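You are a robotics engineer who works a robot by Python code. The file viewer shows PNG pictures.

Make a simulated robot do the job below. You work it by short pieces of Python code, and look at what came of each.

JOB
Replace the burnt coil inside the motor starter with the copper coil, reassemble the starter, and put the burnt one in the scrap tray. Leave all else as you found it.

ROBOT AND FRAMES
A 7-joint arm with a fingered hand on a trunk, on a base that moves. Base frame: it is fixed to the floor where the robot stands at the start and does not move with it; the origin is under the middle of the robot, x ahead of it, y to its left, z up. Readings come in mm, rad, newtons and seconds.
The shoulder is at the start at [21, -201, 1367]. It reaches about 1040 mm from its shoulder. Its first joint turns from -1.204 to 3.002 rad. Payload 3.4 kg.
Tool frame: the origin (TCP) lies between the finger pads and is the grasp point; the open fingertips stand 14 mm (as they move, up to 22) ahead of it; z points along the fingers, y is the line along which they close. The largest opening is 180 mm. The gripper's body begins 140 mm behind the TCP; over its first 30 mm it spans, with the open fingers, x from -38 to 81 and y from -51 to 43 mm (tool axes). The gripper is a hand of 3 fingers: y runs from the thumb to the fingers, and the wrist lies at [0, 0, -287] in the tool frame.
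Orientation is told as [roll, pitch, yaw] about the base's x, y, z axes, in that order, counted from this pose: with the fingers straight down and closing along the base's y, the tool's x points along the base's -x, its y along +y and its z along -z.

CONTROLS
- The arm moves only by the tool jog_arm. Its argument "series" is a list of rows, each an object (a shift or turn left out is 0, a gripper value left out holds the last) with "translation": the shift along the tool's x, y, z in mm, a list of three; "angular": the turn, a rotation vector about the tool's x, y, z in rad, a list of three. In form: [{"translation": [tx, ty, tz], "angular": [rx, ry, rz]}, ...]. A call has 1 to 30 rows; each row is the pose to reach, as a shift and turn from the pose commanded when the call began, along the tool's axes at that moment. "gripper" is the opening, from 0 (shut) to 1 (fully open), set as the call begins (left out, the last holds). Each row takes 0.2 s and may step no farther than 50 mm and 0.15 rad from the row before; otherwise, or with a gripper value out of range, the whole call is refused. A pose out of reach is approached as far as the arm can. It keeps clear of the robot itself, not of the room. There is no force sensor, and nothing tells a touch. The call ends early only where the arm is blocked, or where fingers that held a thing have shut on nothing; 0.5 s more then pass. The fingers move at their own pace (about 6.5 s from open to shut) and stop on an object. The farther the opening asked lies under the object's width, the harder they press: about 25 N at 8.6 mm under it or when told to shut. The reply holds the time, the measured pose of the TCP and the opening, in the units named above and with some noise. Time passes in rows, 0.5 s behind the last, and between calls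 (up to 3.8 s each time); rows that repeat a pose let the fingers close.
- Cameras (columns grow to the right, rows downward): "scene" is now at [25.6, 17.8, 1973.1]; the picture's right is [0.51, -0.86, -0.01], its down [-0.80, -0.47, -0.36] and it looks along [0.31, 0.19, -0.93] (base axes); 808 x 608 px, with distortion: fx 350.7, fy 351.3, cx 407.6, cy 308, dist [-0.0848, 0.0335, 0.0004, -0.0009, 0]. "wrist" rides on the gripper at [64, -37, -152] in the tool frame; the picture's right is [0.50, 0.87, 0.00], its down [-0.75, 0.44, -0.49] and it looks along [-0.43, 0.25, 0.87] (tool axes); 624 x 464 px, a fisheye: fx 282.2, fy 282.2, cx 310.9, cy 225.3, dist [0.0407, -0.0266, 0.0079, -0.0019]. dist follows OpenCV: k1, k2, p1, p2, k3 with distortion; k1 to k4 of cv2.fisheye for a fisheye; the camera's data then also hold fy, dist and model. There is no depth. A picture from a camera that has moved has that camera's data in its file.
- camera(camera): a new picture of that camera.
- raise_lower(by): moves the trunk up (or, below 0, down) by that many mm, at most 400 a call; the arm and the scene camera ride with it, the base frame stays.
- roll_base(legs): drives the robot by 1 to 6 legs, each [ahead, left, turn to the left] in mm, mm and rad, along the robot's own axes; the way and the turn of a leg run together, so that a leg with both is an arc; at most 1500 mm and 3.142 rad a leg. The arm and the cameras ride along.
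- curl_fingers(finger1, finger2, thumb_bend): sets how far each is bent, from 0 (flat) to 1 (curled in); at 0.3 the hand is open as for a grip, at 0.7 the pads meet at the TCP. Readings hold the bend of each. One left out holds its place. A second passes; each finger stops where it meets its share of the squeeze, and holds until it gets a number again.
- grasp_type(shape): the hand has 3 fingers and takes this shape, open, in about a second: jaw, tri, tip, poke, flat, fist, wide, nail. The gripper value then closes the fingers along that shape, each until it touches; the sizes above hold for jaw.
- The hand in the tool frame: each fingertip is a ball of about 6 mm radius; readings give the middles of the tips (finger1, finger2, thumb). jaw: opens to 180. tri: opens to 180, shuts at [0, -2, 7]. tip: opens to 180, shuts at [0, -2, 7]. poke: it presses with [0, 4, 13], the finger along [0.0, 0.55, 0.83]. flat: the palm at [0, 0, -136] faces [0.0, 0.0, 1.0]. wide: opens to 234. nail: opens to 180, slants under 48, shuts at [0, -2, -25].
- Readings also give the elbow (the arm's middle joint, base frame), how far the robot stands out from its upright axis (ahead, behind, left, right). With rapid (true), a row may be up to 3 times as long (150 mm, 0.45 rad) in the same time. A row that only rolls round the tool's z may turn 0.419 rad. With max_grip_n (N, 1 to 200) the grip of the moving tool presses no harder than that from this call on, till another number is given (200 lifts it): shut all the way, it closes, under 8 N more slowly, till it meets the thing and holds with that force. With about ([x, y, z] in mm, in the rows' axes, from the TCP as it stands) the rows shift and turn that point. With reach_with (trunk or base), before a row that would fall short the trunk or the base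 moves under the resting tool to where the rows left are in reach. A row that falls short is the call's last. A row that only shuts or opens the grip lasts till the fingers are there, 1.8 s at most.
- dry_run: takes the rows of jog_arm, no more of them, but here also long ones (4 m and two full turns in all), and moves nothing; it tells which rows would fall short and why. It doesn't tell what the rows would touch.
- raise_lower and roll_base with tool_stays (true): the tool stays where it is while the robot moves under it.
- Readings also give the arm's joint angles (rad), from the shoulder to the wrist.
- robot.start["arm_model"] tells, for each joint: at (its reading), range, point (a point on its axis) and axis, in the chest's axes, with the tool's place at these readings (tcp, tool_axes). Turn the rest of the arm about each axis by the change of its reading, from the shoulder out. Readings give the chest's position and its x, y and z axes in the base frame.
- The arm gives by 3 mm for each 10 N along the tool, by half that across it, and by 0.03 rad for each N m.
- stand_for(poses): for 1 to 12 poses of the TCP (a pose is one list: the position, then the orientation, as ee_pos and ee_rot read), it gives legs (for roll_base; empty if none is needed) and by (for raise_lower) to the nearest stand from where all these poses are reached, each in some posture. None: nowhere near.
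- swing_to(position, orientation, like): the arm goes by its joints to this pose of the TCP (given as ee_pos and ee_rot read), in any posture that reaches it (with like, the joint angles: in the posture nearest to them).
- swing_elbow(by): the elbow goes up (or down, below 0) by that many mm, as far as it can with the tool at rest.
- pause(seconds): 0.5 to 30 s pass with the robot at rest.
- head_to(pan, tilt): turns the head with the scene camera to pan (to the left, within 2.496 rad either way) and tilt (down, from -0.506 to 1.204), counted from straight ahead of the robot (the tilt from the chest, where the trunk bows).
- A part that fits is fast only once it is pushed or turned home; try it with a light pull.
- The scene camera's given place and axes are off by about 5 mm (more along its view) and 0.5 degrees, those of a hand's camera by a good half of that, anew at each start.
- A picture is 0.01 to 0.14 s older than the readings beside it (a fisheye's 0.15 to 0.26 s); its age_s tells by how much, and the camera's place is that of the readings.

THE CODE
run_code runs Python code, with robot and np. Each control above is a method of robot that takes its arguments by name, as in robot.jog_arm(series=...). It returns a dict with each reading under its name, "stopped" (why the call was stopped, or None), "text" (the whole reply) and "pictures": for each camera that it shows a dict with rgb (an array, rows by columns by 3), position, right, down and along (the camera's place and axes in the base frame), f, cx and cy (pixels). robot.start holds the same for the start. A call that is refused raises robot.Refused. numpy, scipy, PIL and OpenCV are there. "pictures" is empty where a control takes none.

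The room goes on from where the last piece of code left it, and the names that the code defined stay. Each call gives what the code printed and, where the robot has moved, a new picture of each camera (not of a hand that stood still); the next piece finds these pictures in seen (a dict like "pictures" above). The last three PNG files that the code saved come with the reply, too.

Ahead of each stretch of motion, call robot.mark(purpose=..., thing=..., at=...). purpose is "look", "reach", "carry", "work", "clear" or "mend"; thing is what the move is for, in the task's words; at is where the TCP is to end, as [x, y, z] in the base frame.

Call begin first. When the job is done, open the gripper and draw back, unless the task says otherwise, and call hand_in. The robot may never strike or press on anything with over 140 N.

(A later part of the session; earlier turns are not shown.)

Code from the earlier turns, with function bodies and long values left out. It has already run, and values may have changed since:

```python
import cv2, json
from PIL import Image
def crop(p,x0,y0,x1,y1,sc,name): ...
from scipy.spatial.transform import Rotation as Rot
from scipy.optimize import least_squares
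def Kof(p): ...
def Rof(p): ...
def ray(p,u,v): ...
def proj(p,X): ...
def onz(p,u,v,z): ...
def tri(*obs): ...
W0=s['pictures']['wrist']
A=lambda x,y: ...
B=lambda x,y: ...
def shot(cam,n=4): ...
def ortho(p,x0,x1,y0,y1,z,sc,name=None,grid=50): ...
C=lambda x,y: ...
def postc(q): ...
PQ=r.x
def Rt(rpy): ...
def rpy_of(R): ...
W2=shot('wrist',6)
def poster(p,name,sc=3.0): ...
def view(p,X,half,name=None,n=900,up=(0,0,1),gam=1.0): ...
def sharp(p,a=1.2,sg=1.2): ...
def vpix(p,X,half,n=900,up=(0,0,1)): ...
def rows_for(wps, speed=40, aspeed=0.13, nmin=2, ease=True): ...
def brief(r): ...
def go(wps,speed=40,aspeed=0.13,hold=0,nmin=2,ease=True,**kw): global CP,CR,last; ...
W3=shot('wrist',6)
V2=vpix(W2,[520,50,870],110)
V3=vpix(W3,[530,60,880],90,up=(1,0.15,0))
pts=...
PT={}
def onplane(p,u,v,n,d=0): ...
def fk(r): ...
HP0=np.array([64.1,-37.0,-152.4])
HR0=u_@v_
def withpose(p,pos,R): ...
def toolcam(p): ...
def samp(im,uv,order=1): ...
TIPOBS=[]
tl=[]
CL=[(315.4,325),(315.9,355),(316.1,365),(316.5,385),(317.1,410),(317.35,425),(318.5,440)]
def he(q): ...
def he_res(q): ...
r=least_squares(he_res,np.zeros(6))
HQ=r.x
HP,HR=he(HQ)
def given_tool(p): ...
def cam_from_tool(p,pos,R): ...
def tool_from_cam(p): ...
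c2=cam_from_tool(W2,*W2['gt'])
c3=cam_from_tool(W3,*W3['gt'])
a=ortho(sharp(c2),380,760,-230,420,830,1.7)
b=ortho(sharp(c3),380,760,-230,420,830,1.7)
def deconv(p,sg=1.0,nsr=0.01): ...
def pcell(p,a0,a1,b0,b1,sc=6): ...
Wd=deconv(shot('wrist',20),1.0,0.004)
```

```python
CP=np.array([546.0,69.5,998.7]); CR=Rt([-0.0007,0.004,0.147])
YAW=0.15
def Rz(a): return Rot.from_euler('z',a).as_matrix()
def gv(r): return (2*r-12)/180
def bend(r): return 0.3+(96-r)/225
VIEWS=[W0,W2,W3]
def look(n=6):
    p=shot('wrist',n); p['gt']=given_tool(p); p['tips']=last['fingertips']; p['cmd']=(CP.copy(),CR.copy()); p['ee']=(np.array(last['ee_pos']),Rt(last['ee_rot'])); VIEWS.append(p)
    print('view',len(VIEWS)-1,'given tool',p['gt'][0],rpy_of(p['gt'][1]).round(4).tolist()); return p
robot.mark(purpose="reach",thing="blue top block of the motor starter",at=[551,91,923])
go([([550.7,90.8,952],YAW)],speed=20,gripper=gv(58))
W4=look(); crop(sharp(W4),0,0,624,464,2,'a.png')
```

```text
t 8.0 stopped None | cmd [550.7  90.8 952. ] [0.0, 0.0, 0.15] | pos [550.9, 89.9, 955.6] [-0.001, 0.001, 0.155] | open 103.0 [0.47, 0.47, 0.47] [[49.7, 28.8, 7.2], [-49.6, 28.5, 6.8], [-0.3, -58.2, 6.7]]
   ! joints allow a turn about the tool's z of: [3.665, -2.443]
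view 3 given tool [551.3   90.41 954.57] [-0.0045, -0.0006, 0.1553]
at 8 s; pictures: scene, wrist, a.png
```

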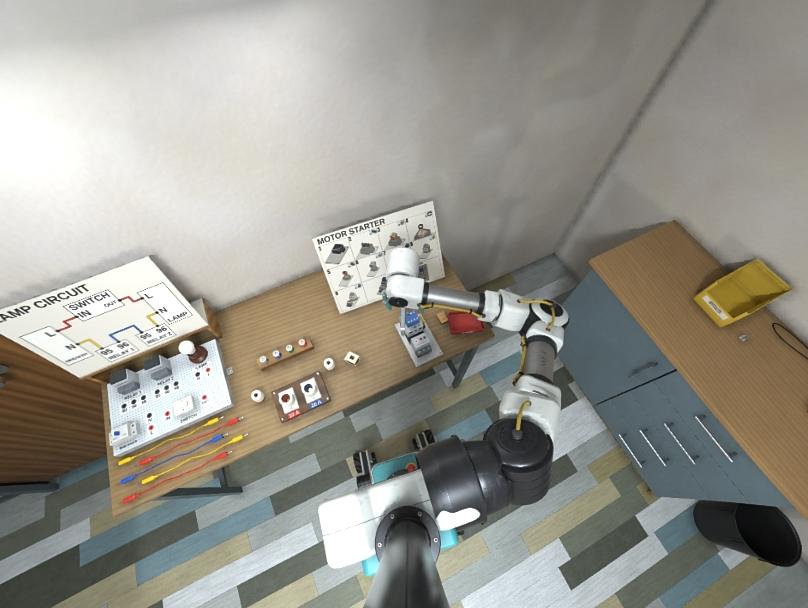

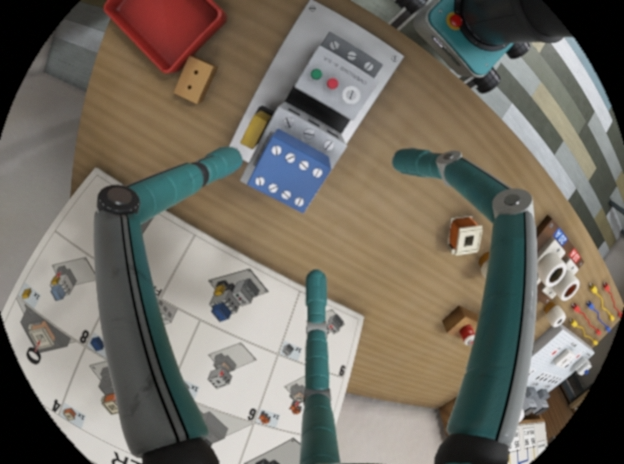

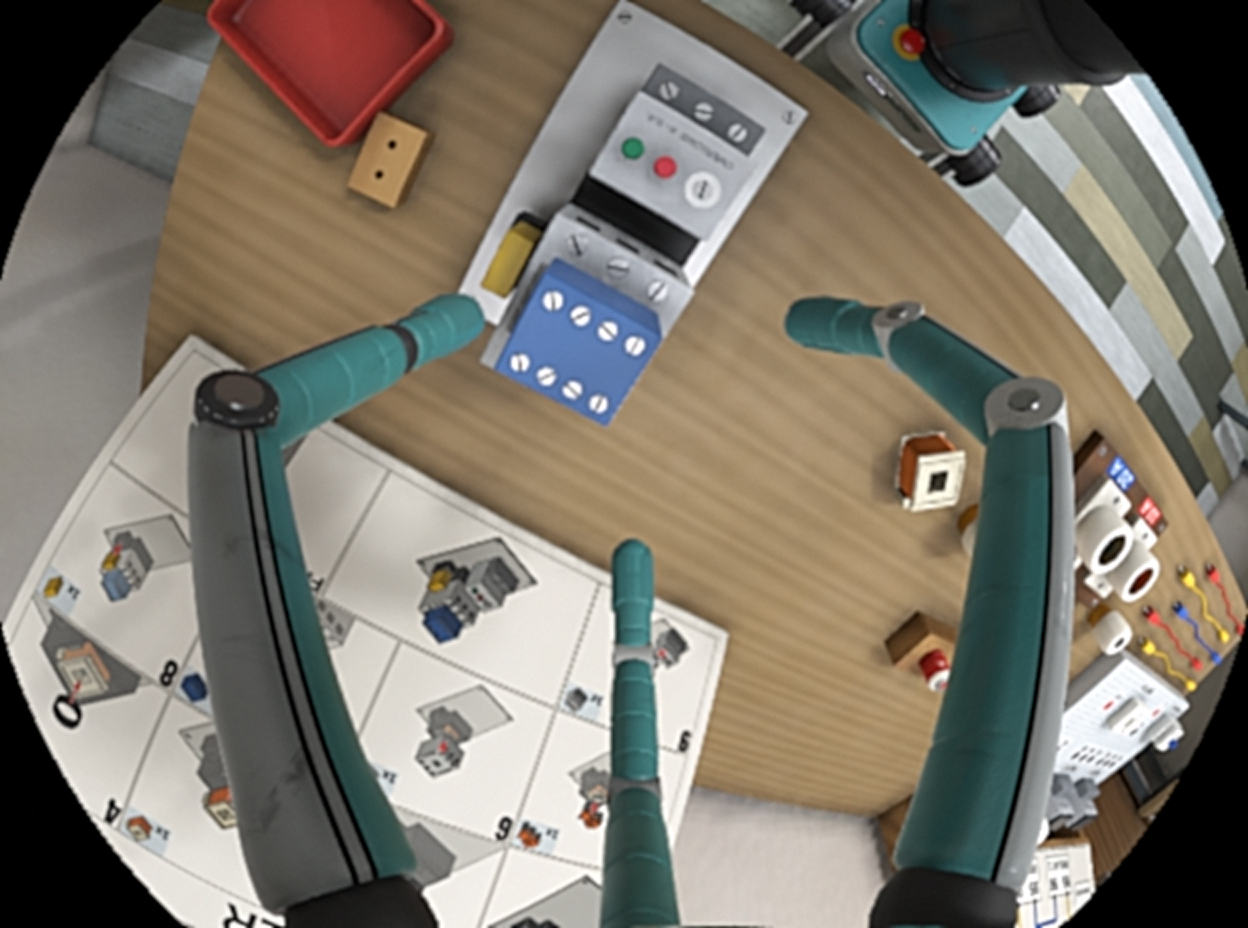

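```python
from scipy.sparse import lil_matrix
def prep(p):
    if 'g' not in p:
        f=p['rgb'].astype(np.float32); p['g']=f.mean(2)
        m=((f[...,1]-f[...,0])/(f[...,1]+f[...,0]+1)>0.12)&(np.abs(f[...,1]-f[...,2])<0.22*f[...,1])
        m=cv2.morphologyEx(m.astype(np.uint8),cv2.MORPH_OPEN,np.ones((3,3),np.uint8))
        n,lab,st,_=cv2.connectedComponentsWithStats(m); m=np.isin(lab,[i for i in range(1,n) if st[i,4]>250]).astype(np.uint8)
        m=cv2.dilate(m,np.ones((7,7),np.uint8))
        yy,xx=np.mgrid[:464,:624]; m[np.hypot(xx-311,yy-225)>320]=1; p['mask']=m.astype(np.float32)
    return p
def cam(p): return withpose(p,*p['pose'])
def basis(n):
    n=np.array(n,float); n/=np.linalg.norm(n); a=np.cross([0,1,0],n); a/=np.linalg.norm(a); return a,np.cross(n,a)
def match(ft,p,search=6,X=None,R=None,thr=0.9):
    ref=VIEWS[ft['ref']]; prep(ref); prep(p); cr=cam(ref); cp=cam(p)
    o,d=ray(cr,*ft['uv']); X0=o+d*np.linalg.norm(ft['X']-o)
    a,b=basis(ft['n']); st=ft['h']/10; k=int(np.ceil(search/st))
    def grid(c,X,a,b,m):
        t=np.arange(-m,m+1)*st; U,V=np.meshgrid(t,t); uv=proj(c,X+U.ravel()[:,None]*a+V.ravel()[:,None]*b).astype(np.float32)
        mx,my=uv[:,0].reshape(U.shape),uv[:,1].reshape(U.shape)
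        return cv2.remap(c['g'],mx,my,cv2.INTER_CUBIC),cv2.remap(c['mask'],mx,my,cv2.INTER_NEAREST,borderValue=1)
    T,_=grid(cr,X0,a,b,10)
    if X is None: X=X0
    if R is not None: a,b=R@a,R@b
    I,M=grid(cp,X,a,b,10+k)
    cc=cv2.matchTemplate(I,T,cv2.TM_CCOEFF_NORMED); i,j=np.unravel_index(np.argmax(cc),cc.shape)
    if cc[i,j]<thr or i in(0,2*k) or j in(0,2*k) or M[i:i+21,j:j+21].mean()>0.02: return None
    z=cc[i-1:i+2,j-1:j+2]; g=np.array([z[1,2]-z[1,0],z[2,1]-z[0,1]])/2; hxy=(z[2,2]+z[0,0]-z[0,2]-z[2,0])/4
    H=np.array([[z[1,2]+z[1,0]-2*z[1,1],hxy],[hxy,z[2,1]+z[0,1]-2*z[1,1]]])
    if np.linalg.eigvalsh(H).max()>-0.004: return None
    dx=np.clip(-np.linalg.solve(H,g),-1,1)
    return proj(cp,X+(j-k+dx[0])*st*a+(i-k+dx[1])*st*b)[0]
def initpose(p):
    pos,R=p['gt']; p['pose']=(pos+R@HP,R@HR)
for p in VIEWS: initpose(p); prep(p)
FT=[]
def addft(ref,uv,X,n=(0,0,1),h=5,tag=''):
    FT.append(dict(ref=ref,uv=np.array(uv,float),X=np.array(X,float),n=n,h=h,tag=tag,obs={ref:np.array(uv,float)},on=True)); return FT[-1]
def addz(ref,x2,y2,z,h=5,tag=''):
    uv=(x2/2-.25,y2/2-.25); return addft(ref,uv,onz(cam(VIEWS[ref]),*uv,z),h=h,tag=tag)
for q in [(553,301),(580,316),(607,331),(634,346),(519,363),(546,377),(572,390),(598,403)]: addz(3,*q,930,4.5,'blue')
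for q in [(577,245),(617,268),(657,290)]: addz(3,*q,901,5,'cover')
addz(3,632,148,882,6,'relay');addz(3,665,167,882,6,'relay');addz(3,703,189,881,7,'relay');addz(3,660,124,878,5,'relayt');addz(3,720,160,878,5,'relayt');addz(3,690,141,878,5,'relayt')
for q in [(668,91),(703,112),(737,133)]: addz(3,*q,853,5.5,'rscrew')
addz(2,647,65,826,9,'plate');addz(2,788,152,826,9,'plate');addz(2,511,307,826,8,'plate')
addz(3,392,145,838,6,'holder');addz(3,379,175,838,6,'holder')
addz(3,938,481,850,11,'coil')
addz(2,1112,556,860,16,'fuse');addz(2,929,644,875,14,'fuse')
pc=postc(PQ); pn=np.cross(pc[1]-pc[0],pc[3]-pc[0]); pn/=np.linalg.norm(pn)
have=[]
for ref in (3,2):
    p=VIEWS[ref]; c=cam(p); m=(1-cv2.dilate(p['mask'],np.ones((21,21),np.uint8))).astype(np.uint8)
    cv2.fillPoly(m,[np.array([[75,175],[150,175],[220,464],[105,464]])],0)
    for (u,v) in cv2.goodFeaturesToTrack(cv2.GaussianBlur(p['g'],(0,0),1),400,0.01,12,mask=m,blockSize=7)[:,0]:
        X=onplane(c,u,v,pn,pn@pc[0]-5); a=(X-pc[0])@(pc[1]-pc[0])/PQ[4]; b=(X-pc[0])@(pc[3]-pc[0])/PQ[5]
        if 12<a<405 and 8<b<285 and (X-c['position'])@c['along']>0 and all(np.linalg.norm(X-h)>16 for h in have): addft(ref,(u,v),X,pn,10,'poster'); have.append(X)
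def track(i,search=6,thr=0.9):
    n=0
    for ft in FT:
        if ft['on'] and ft['ref']!=i:
            uv=match(ft,VIEWS[i],search if ft['tag'] not in('blue',) else min(search,4.5),thr=thr)
            if uv is not None: ft['obs'][i]=uv; n+=1
            else: ft['obs'].pop(i,None)
    return n
print(len(FT),[track(i,14,.85) for i in range(4)])
KD=W3['dist']
def projc(c):
    r=np.hypot(c[:,0],c[:,1]); t=np.arctan2(r,c[:,2]); t2=t*t; td=t*(1+KD[0]*t2+KD[1]*t2**2+KD[2]*t2**3+KD[3]*t2**4)/np.maximum(r,1e-9)
    return np.c_[310.9+282.2*td*c[:,0],225.3+282.2*td*c[:,1]]
def BA(verbose=True,fix=None):
    global HQ,HP,HR
    F=[f for f in FT if len(f['obs'])>=2]; nv=len(VIEWS)
    fi=np.array([k for k,f in enumerate(F) for i in f['obs']]); vi=np.array([i for f in F for i in f['obs']]); uv=np.array([u for f in F for u in f['obs'].values()])
    P0=np.array([p['pose'][0] for p in VIEWS]); Rv=np.array([p['pose'][1] for p in VIEWS]); X0=np.array([f['X'] for f in F])
    GP=np.array([p['gt'][0] for p in VIEWS]); GR=np.array([p['gt'][1] for p in VIEWS])
    ip=[k for k,f in enumerate(F) if f['tag']=='poster']; groups=[[k for k,f in enumerate(F) if f['tag']==t] for t in('blue','cover','rscrew','plate','holder','relayt')]
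    def un(x):
        v=x[9:9+6*nv].reshape(nv,6); return x[:6]*[1,1,1,1e-3,1e-3,1e-3],P0+v[:,:3],Rv@Rot.from_rotvec(v[:,3:]*1e-3).as_matrix(),X0+x[9+6*nv:].reshape(-1,3)
    def res(x,parts=False):
        hq,P,R,X=un(x); e=projc(np.einsum('nij,ni->nj',R[vi],X[fi]-P[vi]))-uv
        hp,hr=he(hq); TR=R@hr.T; TP=P-TR@hp
        en=e/0.2; nn=np.linalg.norm(en,axis=1,keepdims=True)+1e-9; en=en*np.sqrt(4*np.log1p(nn**2/4))/nn
        out=[en.ravel(),((TP-GP)/1.2).ravel(),(Rot.from_matrix(TR@GR.transpose(0,2,1)).as_rotvec()/0.0025).ravel(),he_res(hq)]
        a,b=basis(pn); Y=X[ip]-pc[0]; out.append((Y@pn-x[6]-x[7]*1e-3*(Y@a)-x[8]*1e-3*(Y@b))/0.2)
        for g in groups:
            if len(g)>1: out.append((X[g,2]-X[g,2].mean())/0.15)
        out.append((X-X0).ravel()/50)
        return (e,TP,TR) if parts else np.concatenate(out)
    x0=np.zeros(9+6*nv+3*len(F)); x0[:6]=HQ*[1,1,1,1e3,1e3,1e3]; x0[6]=np.mean((X0[ip]-pc[0])@pn)
    r=least_squares(res,x0,max_nfev=40); hq,P,R,X=un(r.x); e,TP,TR=res(r.x,True)
    HQ=hq; HP,HR=he(hq)
    for i,p in enumerate(VIEWS):
        p['pose']=(P[i],R[i])
        if verbose: print(i,'n',(vi==i).sum(),'med',np.median(np.linalg.norm(e[vi==i],axis=1)).round(2),TP[i],rpy_of(TR[i]).round(4).tolist(),'d',TP[i]-GP[i])
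    for f,x in zip(F,X): f['X']=x
    print('HQ',hq.round(4).tolist())
BA(); print([track(i,4,.88) for i in range(4)]); BA()
for f in FT:
    if f['tag']!='poster': print(f['tag'],f['X'],list(f['obs']))
```

```text
88 [31, 71, 52, 3]
0 n 31 med 0.14 [ 473.08 -408.02 1029.11] [-0.0003, 0.0008, -0.0002] d [ 0.49 -0.24  0.61]
1 n 71 med 0.06 [ 512.97 -158.97 1029.01] [-0.0002, 0.0022, -0.0014] d [ 0.27  0.76 -0.36]
2 n 72 med 0.06 [545.97  68.96 998.24] [-0.0008, 0.0045, 0.1463] d [-0.15 -0.64 -0.49]
3 n 65 med 0.06 [550.46  90.5  954.97] [-0.0043, -0.0, 0.1554] d [-0.84  0.09  0.4 ]
HQ [-2.893, -2.3462, 2.5294, 0.0017, -0.0036, -0.0046]
[29, 70, 52, 3]
0 n 29 med 0.14 [ 473.11 -408.21 1029.18] [-0.0004, 0.0011, -0.0002] d [ 0.52 -0.43  0.68]
1 n 70 med 0.07 [ 512.99 -159.03 1028.97] [-0.0002, 0.0022, -0.0014] d [ 0.29  0.7  -0.39]
2 n 72 med 0.06 [546.06  69.1  998.18] [-0.0008, 0.0045, 0.1462] d [-0.07 -0.51 -0.56]
3 n 66 med 0.06 [550.55  90.63 954.86] [-0.0043, -0.0001, 0.1554] d [-0.75  0.22  0.29]
HQ [-2.9398, -2.3231, 2.5894, 0.0018, -0.0035, -0.0045]
blue [544.69  52.44 929.91] [3, 1, 2]
blue [543.25  62.2  929.89] [3, 1, 2]
blue [541.8   72.04 929.9 ] [3, 1, 2]
blue [540.31  82.05 929.91] [3, 1, 2]
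blue [568.76  55.99 929.88] [3, 1, 2]
blue [567.1   66.08 929.9 ] [3, 1, 2]
blue [565.47  75.81 929.91] [3, 1, 2]
blue [563.74  85.48 929.87] [3, 1, 2]
cover [530.86  48.33 899.92] [3, 1]
cover [529.05  64.41 899.91] [3, 2]
cover [525.75  81.38 899.91] [3, 2]
relay [491.06  41.65 879.46] [3, 1, 2]
relay [488.85  55.83 881.28] [3, 2]
relay [485.9   72.37 881.13] [3, 2]
relayt [477.13  43.76 879.63] [3, 2]
relayt [472.85  69.97 879.61] [3, 1, 2]
relayt [474.81  56.7  879.66] [3, 1, 2]
rscrew [462.03  37.23 855.36] [3, 2]
rscrew [459.38  54.01 855.36] [3, 2]
rscrew [456.6   70.61 855.36] [3, 2]
plate [441.02  -2.69 821.91] [2, 1]
plate [427.15  87.69 821.93] [2, 3]
plate [599.05  21.28 821.94] [2, 0, 1]
holder [554.96 -52.75 833.74] [3, 1, 2]
holder [570.88 -50.23 833.76] [3, 1, 2]
coil [506.64 294.52 843.53] [3, 2]
fuse [429.9  513.32 873.  ] [2, 0, 1, 3]
fuse [596.63 422.7  875.  ] [2]
at 8 s; pictures: none, as the robot has not moved
```

```python
SO=np.array([554.4,69.0,0]); 
def S(x,y,z): return SO+Rz(YAW)@np.array([x,y,z],float)
def toS(X): return (np.array(X)-SO)@Rz(YAW)
def loc(p,search=7):
    i=[k for k,q in enumerate(VIEWS) if q is p][0]; initpose(p)
    for se in (search,3):
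        track(i,se); F=[f for f in FT if i in f['obs'] and len(f['obs'])>=3]
        X=np.array([f['X'] for f in F]); uv=np.array([f['obs'][i] for f in F]); gp,gR=p['gt']
        def res(x):
            R=Rot.from_rotvec(x[3:]*1e-3).as_matrix()@gR; pos=gp+x[:3]
            return np.r_[((projc((X-(pos+R@HP))@(R@HR))-uv)/0.2).ravel(),x[:3]/1.0,x[3:]/2.0]
        r=least_squares(res,least_squares(res,np.zeros(6),loss='soft_l1').x,loss='cauchy',f_scale=2); x=r.x
        R=Rot.from_rotvec(x[3:]*1e-3).as_matrix()@gR; pos=gp+x[:3]; p['pose']=(pos+R@HP,R@HR); p['tool']=(pos,R)
    print(' loc n',len(F),'med',np.median(np.abs(r.fun[:-6])*.2).round(2),'tool',pos,rpy_of(R).round(4).tolist(),'S',toS(pos),'| tool-cmd',pos-p['cmd'][0] if 'cmd' in p else '', '| vs given',x[:3])
    return pos,R
def top(p,c,z,half=45,yaw=None,sc=10,gam=1.0,grid=10,sh=True):
    yaw=YAW if yaw is None else yaw; q=cam(p) if 'pose' in p else p
    if sh: q=deconv(q,0.9,0.02)
    t=half-np.arange(0,2*half*sc+1)/sc; X,Y=np.meshgrid(t,t,indexing='ij')
    Pw=np.c_[X.ravel(),Y.ravel(),np.zeros(X.size)]@Rz(yaw).T+[c[0],c[1],z]
    uv=proj(q,Pw).astype(np.float32); im=cv2.remap(q['rgb'],uv[:,0].reshape(X.shape),uv[:,1].reshape(X.shape),cv2.INTER_CUBIC)
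    if gam!=1: im=(255*(im/255.)**gam).astype(np.uint8)
    ov=im.copy(); gs=np.arange(-(half//grid)*grid,half+1,grid)
    for g in gs:
        k=int(round((half-g)*sc)); cv2.line(ov,(0,k),(im.shape[1],k),(0,255,255),1); cv2.line(ov,(k,0),(k,im.shape[0]),(0,255,255),1)
    im=cv2.addWeighted(im,.65,ov,.35,0)
    for g in gs:
        k=int(round((half-g)*sc)); cv2.putText(im,'%d'%g,(2,k-2),0,.4,(255,0,255),1); cv2.putText(im,'%d'%g,(k+2,12),0,.4,(255,0,255),1)
    return im
def save(name,*ims): Image.fromarray(np.hstack(ims)).save(name)
loc(W4)
save('a.png',top(W4,SO,929.3,40,sc=9),top(W4,SO,899.3,40,sc=9))
save('b.png',top(W2,SO,929.3,40,sc=9),top(W2,SO,899.3,40,sc=9))
```

```text
loc n 49 med 0.04 tool [550.54  90.64 954.88] [-0.0043, -0.0001, 0.1553] S [ -0.59  21.98 954.88] | tool-cmd [-0.16 -0.16  2.88] | vs given [-0.76  0.23  0.3 ]
at 8 s; pictures: a.png, b.png
```

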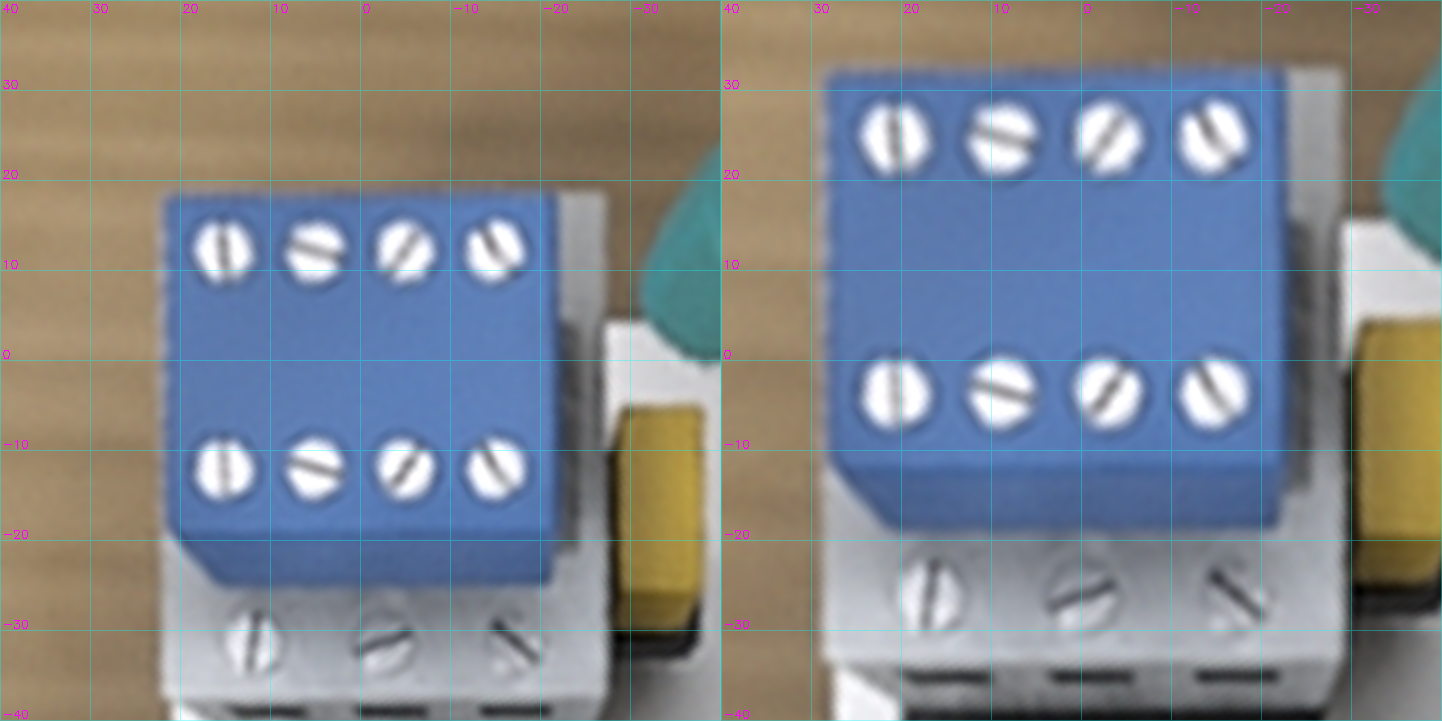

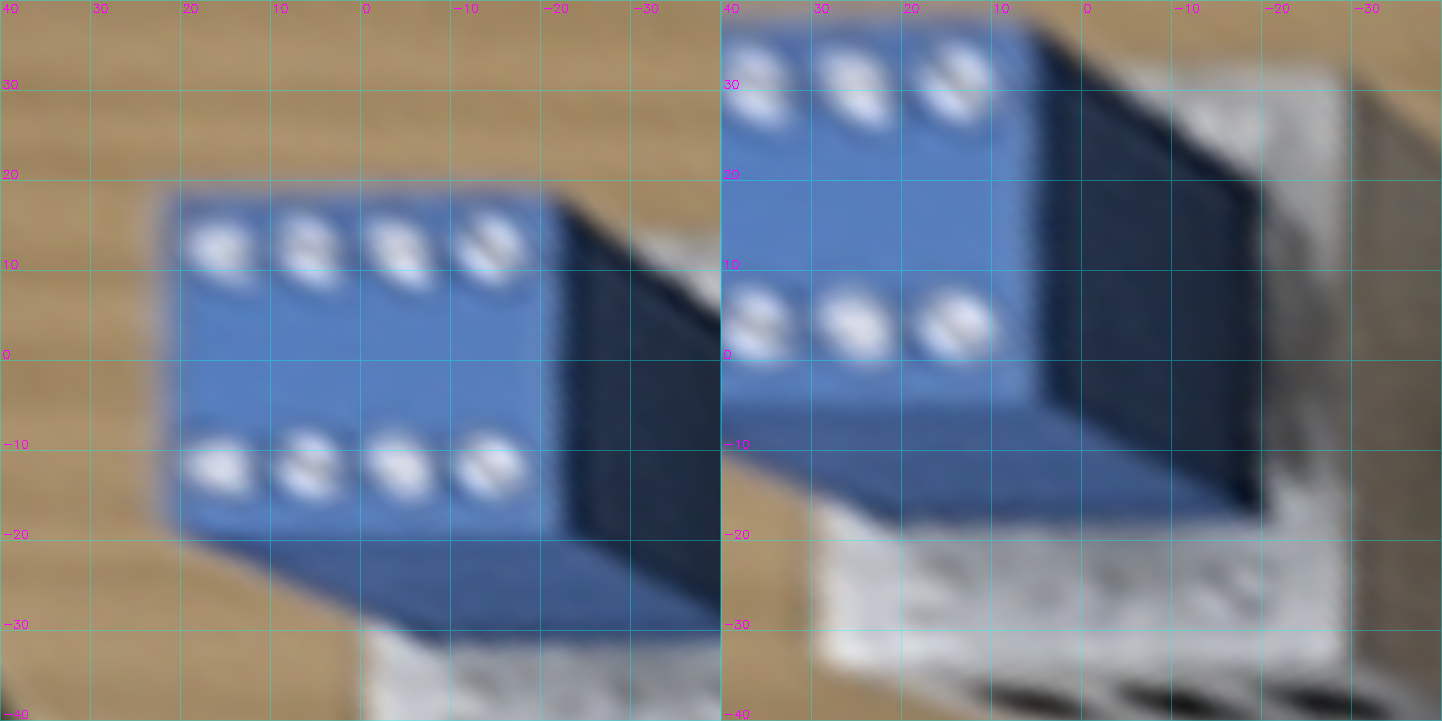

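```python
def curl(r1=None,r2=None,rt=None):
    global last
    kw={k:float(np.clip(bend(v),0,1)) for k,v in (('finger1',r1),('finger2',r2),('thumb_bend',rt)) if v is not None}
    last=robot.curl_fingers(**kw); brief(last); return last
def wait(t=0.5):
    global last
    last=robot.pause(seconds=t); brief(last); return last
def tipsS(p):
    pos,R=p['tool']; return np.array([toS(pos+R@np.array(t)) for t in p['tips']])
def showtips(p,name,box=(170,70,450,290),sc=4):
    im=cv2.resize(sharp(p)['rgb'],None,fx=sc,fy=sc,interpolation=cv2.INTER_CUBIC); c=toolcam(p)
    for t in p['tips']:
        u,v=proj(c,t)[0]; rr=6*282/np.linalg.norm(np.array(t)-HP); cv2.circle(im,(int(round((u+.5)*sc-.5)),int(round((v+.5)*sc-.5))),int(rr*sc),(255,0,0),1)
    im=im[box[1]*sc:box[3]*sc,box[0]*sc:box[2]*sc]
    if name: save(name,im)
    return im
curl(24,24,58)
go([(S(0.4,22,921.5),[0.002,0,YAW-0.003])],speed=8,max_grip_n=20)
W5=look(); loc(W5); print(tipsS(W5)); showtips(W5,'a.png');
```

```text
t 8.9 stopped None | cmd [550.7  90.8 952. ] [0.0, 0.0, 0.15] | pos [551.1, 90.1, 955.4] [-0.001, -0.001, 0.155] | open 60.6 [0.62, 0.62, 0.46] [[20.4, 12.3, 7.6], [-21.5, 11.9, 7.7], [-0.6, -59.6, 6.9]]
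t 10.3 stopped None | cmd [551.51  90.81 921.5 ] [0.002, 0.0, 0.147] | pos [553.7, 88.7, 925.1] [0.004, -0.004, 0.147] | open 60.6 [0.62, 0.62, 0.46] [[20.4, 12.3, 7.6], [-21.5, 11.9, 7.7], [-0.6, -59.6, 6.9]]
   ! joints allow a turn about the tool's z of: [3.84, -2.443]
view 4 given tool [554.68  89.68 925.36] [0.005, -0.0042, 0.1476]
 loc n 58 med 0.05 tool [551.96  90.15 925.8 ] [0.005, -0.0027, 0.146] S [  0.74  21.27 925.8 ] | tool-cmd [ 0.45 -0.67  4.3 ] | vs given [-2.73  0.47  0.44]
[[-19.59  33.69 918.2 ]
 [ 22.31  33.13 918.22]
 [  1.13 -38.29 918.6 ]]
at 10 s; pictures: scene, wrist, a.png
```

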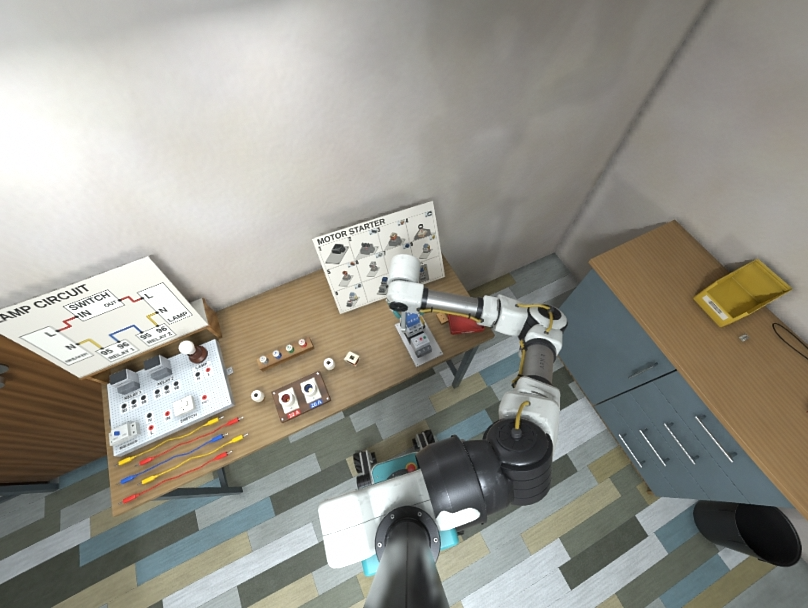

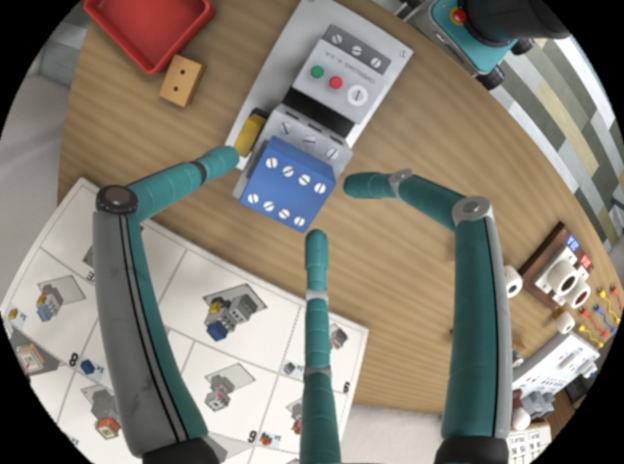

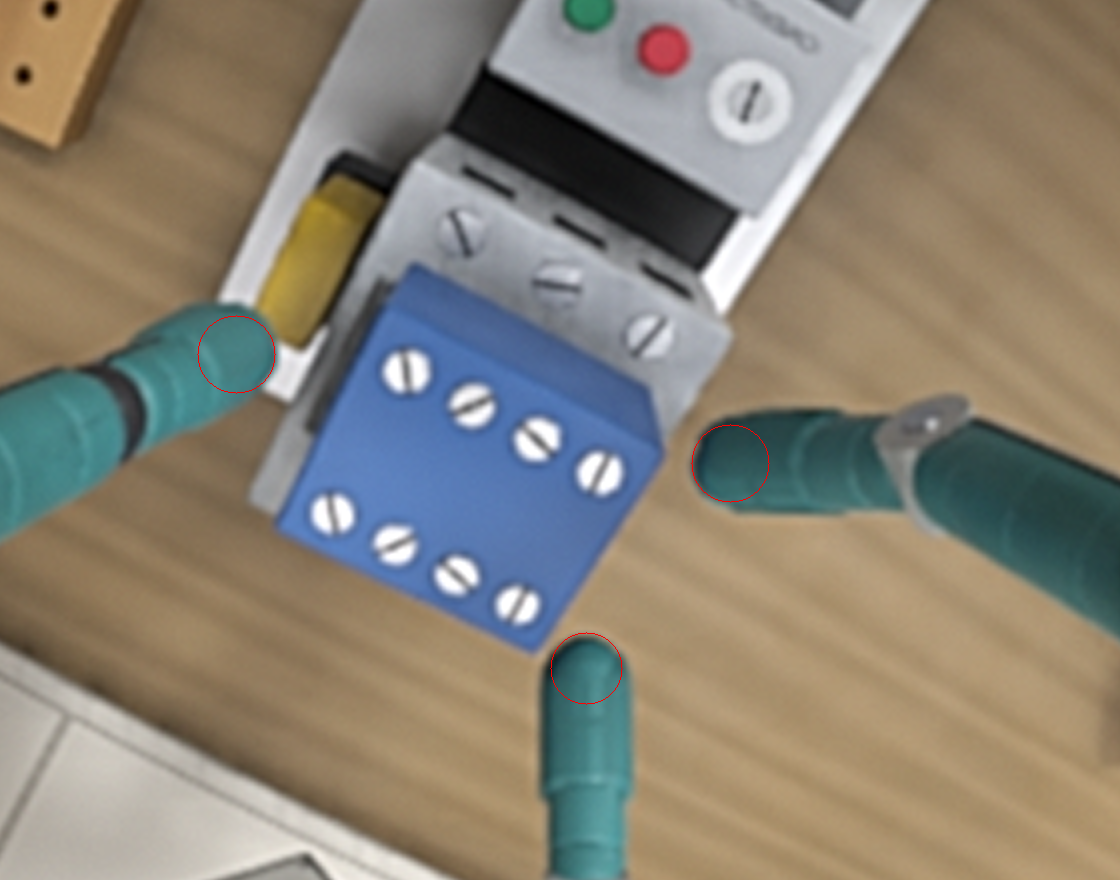

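```python
curl(5,5,40)
W6=look(); loc(W6); print(tipsS(W6)); showtips(W6,'a.png');
```

```text
t 11.7 stopped None | cmd [551.51  90.81 921.5 ] [0.002, 0.0, 0.147] | pos [553.3, 88.4, 924.7] [0.004, -0.004, 0.147] | open 36.9 [0.69, 0.69, 0.52] [[5.4, 4.2, 8.4], [-6.1, 3.9, 7.9], [0.8, -47.0, 7.5]]
view 5 given tool [554.33  89.42 925.  ] [0.0041, -0.0053, 0.1485]
 loc n 57 med 0.06 tool [553.16  89.01 923.67] [0.0031, -0.0049, 0.146] S [  1.77  19.97 923.67] | tool-cmd [ 1.66 -1.8   2.17] | vs given [-1.17 -0.41 -1.33]
[[ -3.57  24.22 915.26]
 [  7.92  23.87 915.81]
 [  0.82 -27.   916.02]]
at 12 s; pictures: scene, wrist, a.png
```

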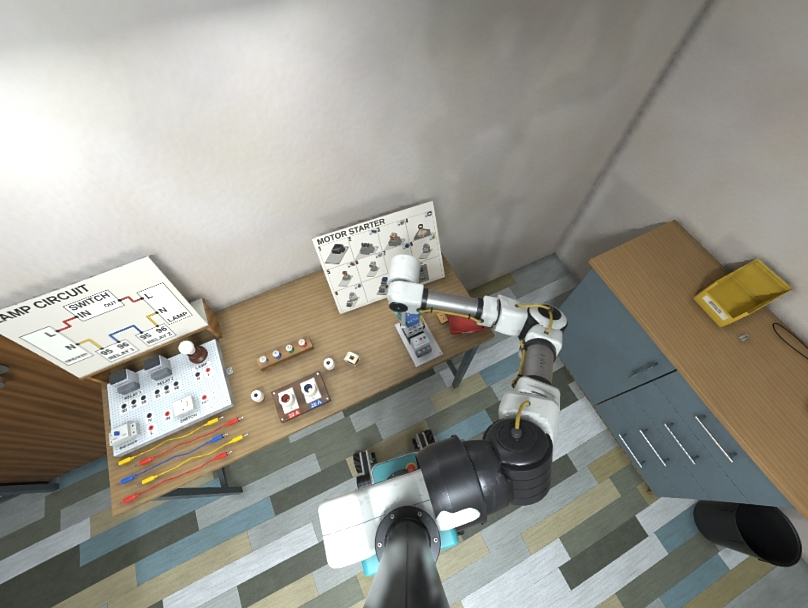

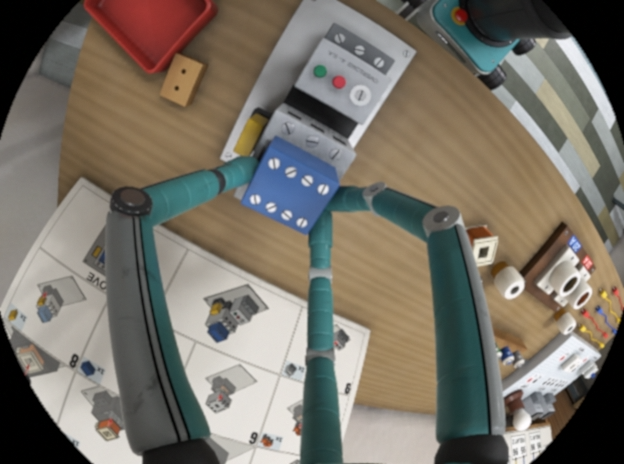

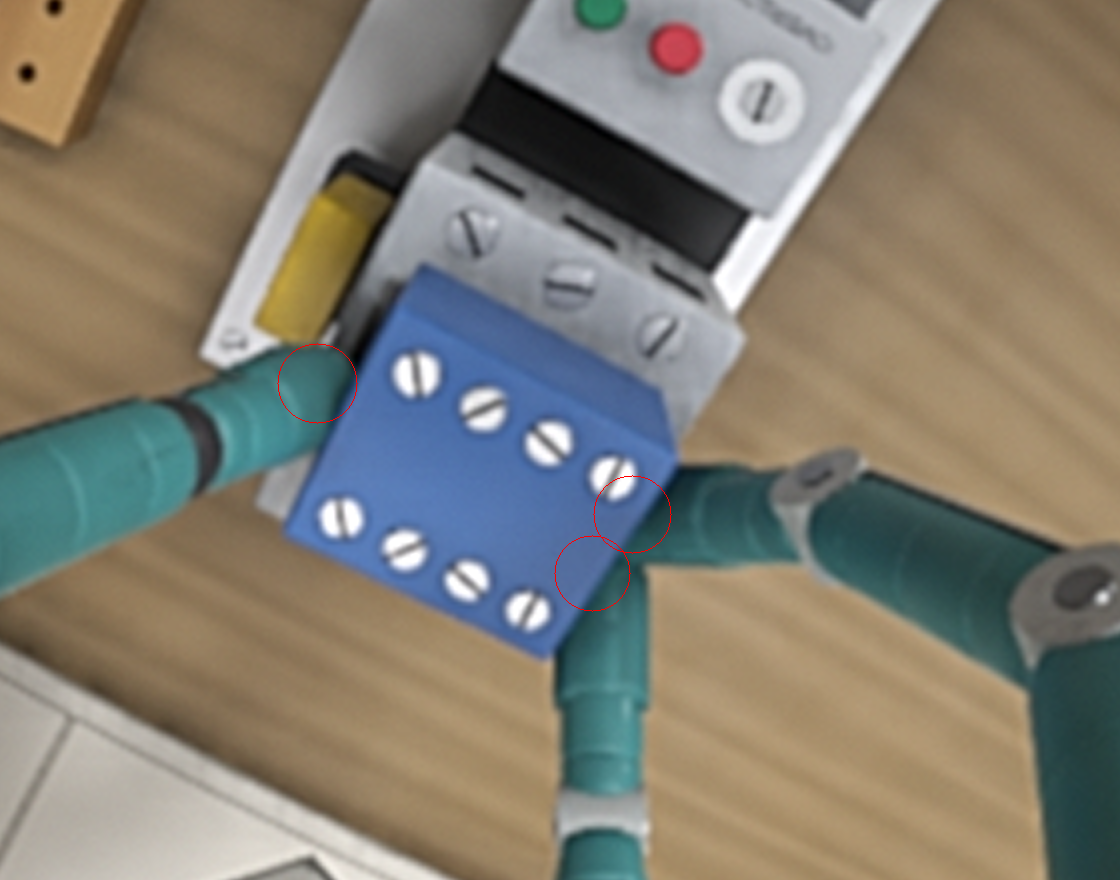

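```python
def partpose(tag,p,T0,search=5,thr=0.8,verbose=True,rs=0.05):
    # T0=(R,t): guess of the motion of the part from its reference place, X'=R(X-c)+c+t
    F=[f for f in FT if f['tag']==tag]; X0=np.array([f['X'] for f in F]); c=PC[tag]; R,t=T0; cp=cam(p)
    for se in (search,2.5):
        ob=[(k,match(f,p,se,X=R@(f['X']-c)+c+t,R=R,thr=thr)) for k,f in enumerate(F)]; ob=[o for o in ob if o[1] is not None]
        if len(ob)<3: print('too few',len(ob)); return None
        ks=[o[0] for o in ob]; uv=np.array([o[1] for o in ob])
        f=lambda x:np.r_[((proj(cp,(X0[ks]-c)@Rot.from_rotvec(x[3:]).as_matrix().T+c+x[:3])-uv)/0.15).ravel(),x[3:5]/rs]
        r=least_squares(f,np.r_[t,Rot.from_matrix(R).as_rotvec()],loss='soft_l1',x_scale=[1,1,1,.01,.01,.01]); t=r.x[:3]; R=Rot.from_rotvec(r.x[3:]).as_matrix()
    tp,tR=p['tool']
    if verbose: print(' ',tag,'n',len(ob),'rms',(r.fun[:-2].std()*.15).round(2),'S',toS(c+t),'rot(S)',(r.x[3:]@Rz(YAW)).round(3).tolist(),'| in tool',tR.T@(c+t-tp))
    return R,t
PC={'blue':S(0,0,929.3),'cover':S(-0.3,0,899.3)}
W7=look(); loc(W7); BA(); 
for f in FT:
    if f['tag']=='blue': f['on']=False
PC['blue']=np.mean([f['X'] for f in FT if f['tag']=='blue'],0); print(PC['blue'])
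loc(W7); partpose('blue',W7,(np.eye(3),np.zeros(3)))
robot.mark(purpose="work",thing="blue top block of the motor starter",at=(CP+[0,0,22]).tolist())
go([(CP+[0,0,22],CR)],speed=2.5,hold=2)
W8=look(); loc(W8); showtips(W8,'a.png'); partpose('blue',W8,(np.eye(3),W8['tool'][0]-W7['tool'][0]));
```

```text
view 6 given tool [554.33  89.42 925.  ] [0.0041, -0.0053, 0.1485]
 loc n 57 med 0.06 tool [553.16  89.01 923.67] [0.0031, -0.0049, 0.146] S [  1.77  19.97 923.67] | tool-cmd [ 1.66 -1.8   2.17] | vs given [-1.17 -0.41 -1.33]
0 n 29 med 0.15 [ 473.31 -408.21 1029.23] [-0.0, 0.0008, 0.0002] d [ 0.72 -0.43  0.73]
1 n 70 med 0.08 [ 513.56 -158.99 1029.11] [0.0003, 0.0018, -0.0007] d [ 0.86  0.74 -0.26]
2 n 72 med 0.06 [546.83  69.14 998.5 ] [-0.0005, 0.0038, 0.147] d [ 0.7  -0.47 -0.23]
3 n 66 med 0.05 [551.39  90.69 955.25] [-0.004, -0.0006, 0.1563] d [0.09 0.28 0.67]
4 n 58 med 0.05 [552.83  90.22 926.21] [0.0053, -0.003, 0.1469] d [-1.85  0.55  0.85]
5 n 57 med 0.04 [554.05  89.08 924.1 ] [0.0035, -0.0051, 0.1469] d [-0.28 -0.34 -0.9 ]
6 n 57 med 0.04 [554.05  89.08 924.1 ] [0.0035, -0.0051, 0.1469] d [-0.28 -0.34 -0.9 ]
HQ [-2.6792, -2.2305, 2.6906, 0.0006, -0.0045, -0.0036]
[555.23  69.15 930.26]
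 loc n 57 med 0.02 tool [554.05  89.08 924.1 ] [0.0035, -0.0052, 0.1469] S [  2.66  19.91 924.1 ] | tool-cmd [ 2.55 -1.73  2.6 ] | vs given [-0.28 -0.34 -0.9 ]
  blue n 8 rms 0.04 S [  0.8    0.01 930.38] rot(S) [0.0, 0.002, 0.0] | in tool [  1.76 -19.88  -6.36]
t 14.2 stopped None | cmd [551.51  90.81 943.5 ] [0.002, 0.0, 0.147] | pos [551.6, 89.4, 947.8] [0.005, -0.004, 0.147] | open 36.9 [0.7, 0.69, 0.52] [[5.4, 4.2, 8.4], [-6.1, 3.9, 7.9], [0.8, -47.0, 7.5]]
   ! joints allow a turn about the tool's z of: [3.665, -2.443]
view 7 given tool [553.06  89.66 946.7 ] [0.0054, -0.0031, 0.1486]
 loc n 51 med 0.03 tool [553.1   90.34 946.64] [0.0058, -0.0047, 0.1474] S [  1.9   21.29 946.64] | tool-cmd [ 1.59 -0.47  3.14] | vs given [ 0.04  0.68 -0.06]
  blue n 8 rms 0.04 S [  0.1   -0.12 952.75] rot(S) [0.012, -0.005, -0.006] | in tool [  1.72 -21.38  -6.24]
at 14 s; pictures: scene, wrist, a.png
```

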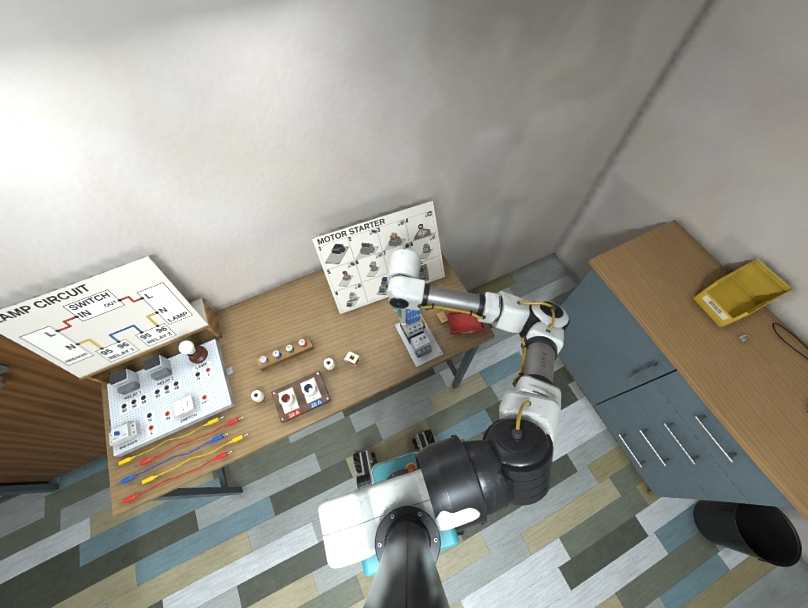

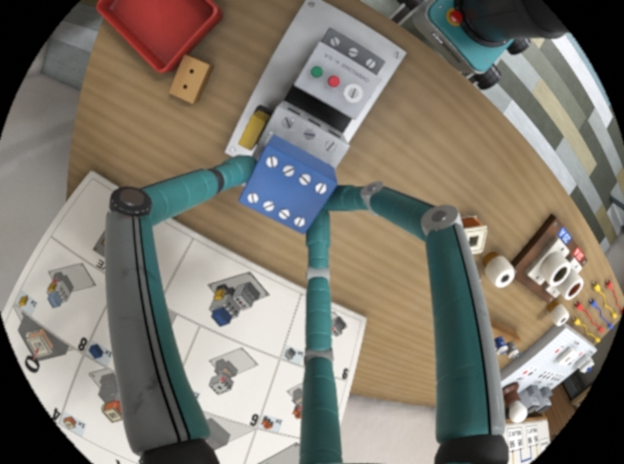

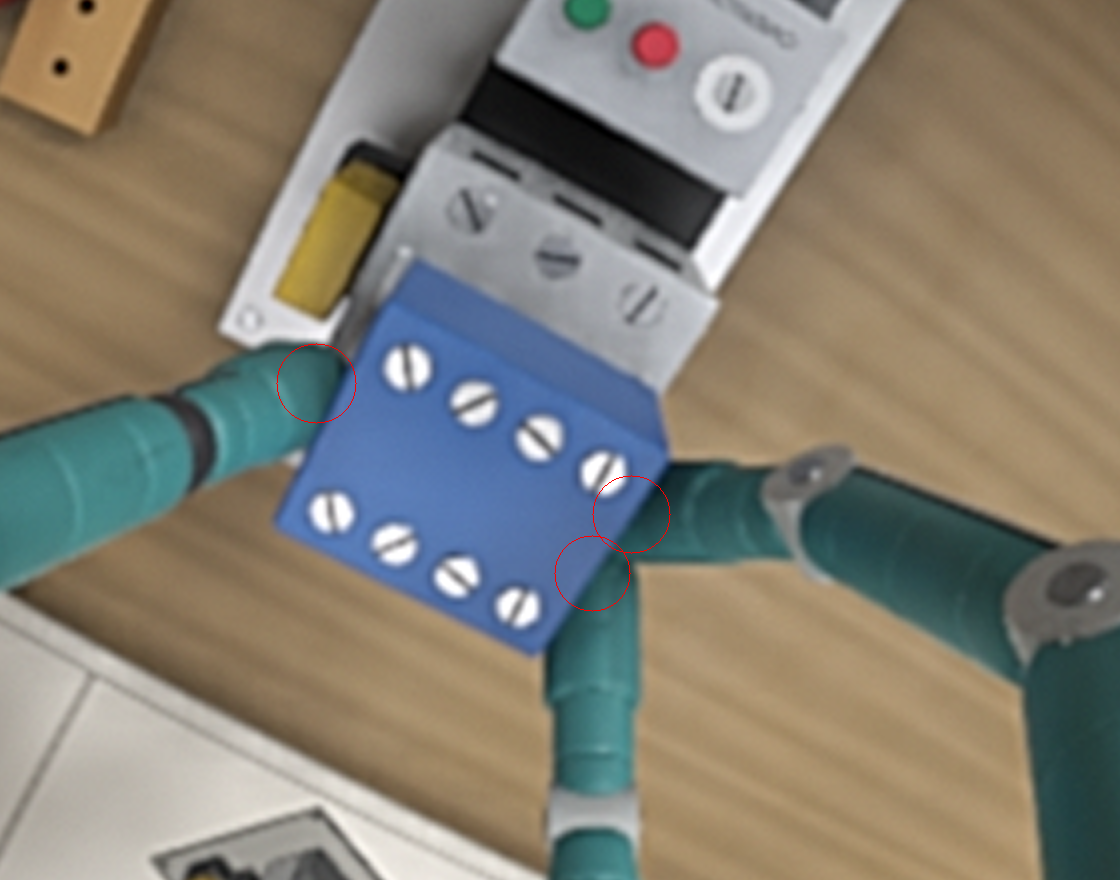

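```python
SO=np.array([555.23,69.15,0]); PC['cover']=S(-0.3,0,899.7)
def planeimg(p,x0,x1,y0,y1,z,st=1.0):
    X,Y=np.meshgrid(np.arange(x0,x1,st),np.arange(y0,y1,st),indexing='ij'); uv=proj(cam(p),np.c_[X.ravel(),Y.ravel(),np.full(X.size,z)]).astype(np.float32)
    g=cv2.remap(prep(p)['g'],uv[:,0].reshape(X.shape),uv[:,1].reshape(X.shape),cv2.INTER_CUBIC); return cv2.GaussianBlur(g,(0,0),1.2)-cv2.GaussianBlur(g,(0,0),6)
def sweep(pa,pb,box,zs=np.arange(800,840,0.5)):
    c=[np.corrcoef(planeimg(pa,*box,z).ravel(),planeimg(pb,*box,z).ravel())[0,1] for z in zs]; return zs[np.argmax(c)],round(max(c),3),round(min(c),3)
print(sweep(W2,W3,(640,690,0,100)),sweep(W2,W5,(600,690,-140,-40)),sweep(W0,W5,(620,690,-140,-40)),sweep(W3,W5,(590,660,210,330)),sweep(W0,W2,(620,700,-150,0)))
print('edge',sweep(W0,W2,(600,700,-185,-150)),sweep(W2,W4,(600,700,-185,-150)))
print([ (f['tag'],f['X'].round(1).tolist()) for f in FT if f['tag'] in('plate','holder','coil')])
S4=shot('scene',8)
save('a.png',view(deconv(S4,0.7,0.02),S(0,0,900),70,n=700,gam=.8),view(deconv(cam(W2),1,0.01),S(0,-50,830),70,n=700,gam=.6))
```

```text
(np.float64(818.5), np.float64(0.97), np.float64(0.527)) (np.float64(815.5), np.float64(0.821), np.float64(0.688)) (np.float64(817.5), np.float64(0.775), np.float64(-0.036)) (np.float64(817.5), np.float64(0.993), np.float64(0.535)) (np.float64(817.0), np.float64(0.974), np.float64(0.046))
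edge (np.float64(816.5), np.float64(0.924), np.float64(-0.437)) (np.float64(818.0), np.float64(0.721), np.float64(-0.023))
[('plate', [442.0, -2.4, 822.1]), ('plate', [428.2, 87.9, 822.2]), ('plate', [600.1, 21.5, 822.2]), ('holder', [555.9, -52.5, 834.0]), ('holder', [571.8, -50.1, 834.0]), ('coil', [507.6, 292.2, 846.7])]
at 14 s; pictures: a.png
```

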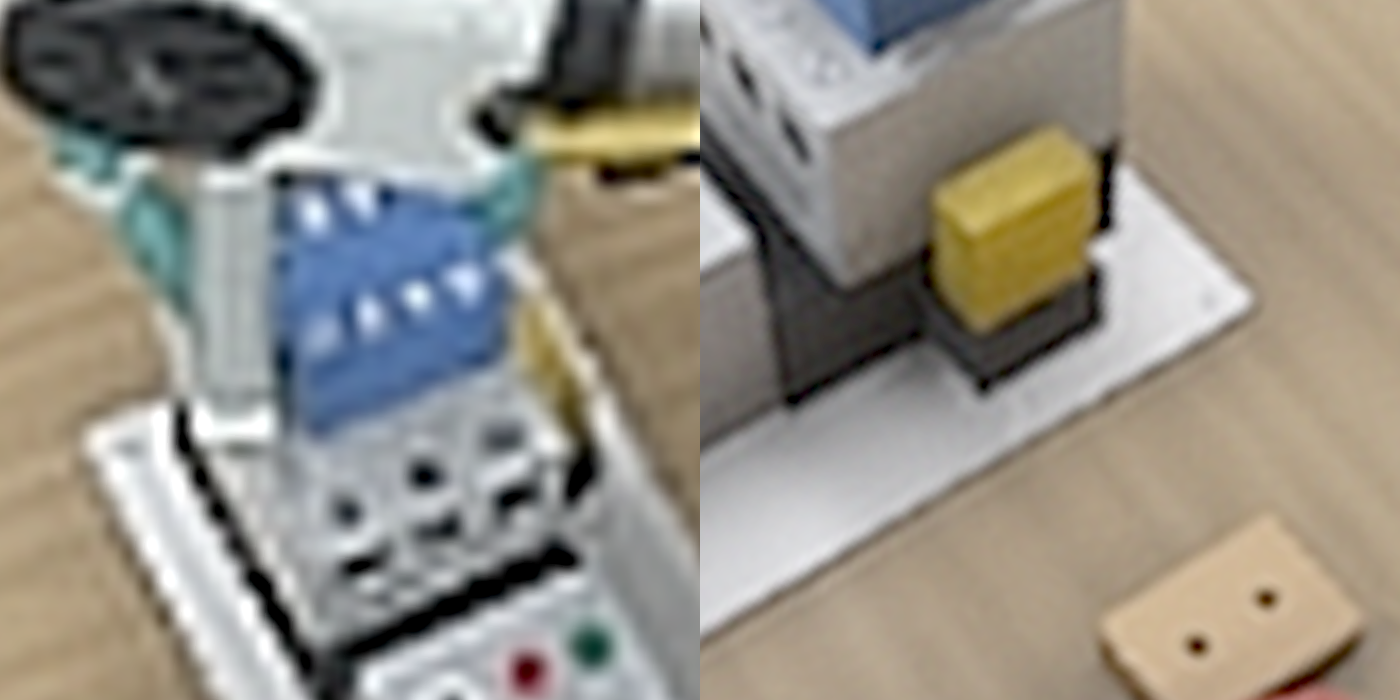

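```python
TZ=817.7
robot.mark(purpose="carry",thing="blue top block of the motor starter",at=[620,192,841.5])
go([(CP+[8,15,6],CR),([603,172,948],YAW),([620,192,915],YAW),([620,192,848],YAW)],speed=28,hold=1)
def carried(tag,pa,Ta,pb):
    Ra,ta=Ta; (qa,Qa),(qb,Qb)=pa['tool'],pb['tool']; D=Qb@Qa.T; return D@Ra, qb+D@(PC[tag]+ta-qa)-PC[tag]
T8=partpose('blue',W8,(np.eye(3),np.array([0,0,22.5])))
W9=look(); loc(W9); T9=partpose('blue',W9,carried('blue',W8,T8,W9)); crop(sharp(W9),0,0,624,464,2,'a.png')
```

```text
t 16.5 stopped None | cmd [620. 192. 848.] [0.0, 0.0, 0.15] | pos [622.3, 191.4, 853.1] [0.002, -0.006, 0.155] | open 36.9 [0.7, 0.69, 0.52] [[5.4, 4.2, 8.4], [-6.1, 3.9, 7.9], [0.8, -47.0, 7.5]]
   ! joints allow a turn about the tool's z of: [4.538, -2.443]
  blue n 8 rms 0.04 S [ -0.75  -0.14 952.75] rot(S) [0.011, -0.006, -0.006] | in tool [  1.72 -21.38  -6.24]
view 8 given tool [620.92 191.15 851.32] [0.0013, -0.0058, 0.158]
 loc n 12 med 0.15 tool [622.48 192.39 854.91] [0.0034, -0.0041, 0.1571] S [ 84.92 111.81 854.91] | tool-cmd [2.48 0.39 6.91] | vs given [1.57 1.24 3.59]
  blue n 8 rms 0.05 S [ 83.34  90.41 861.05] rot(S) [0.009, -0.002, 0.003] | in tool [  1.71 -21.37  -6.22]
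at 16 s; pictures: scene, wrist, a.png
```

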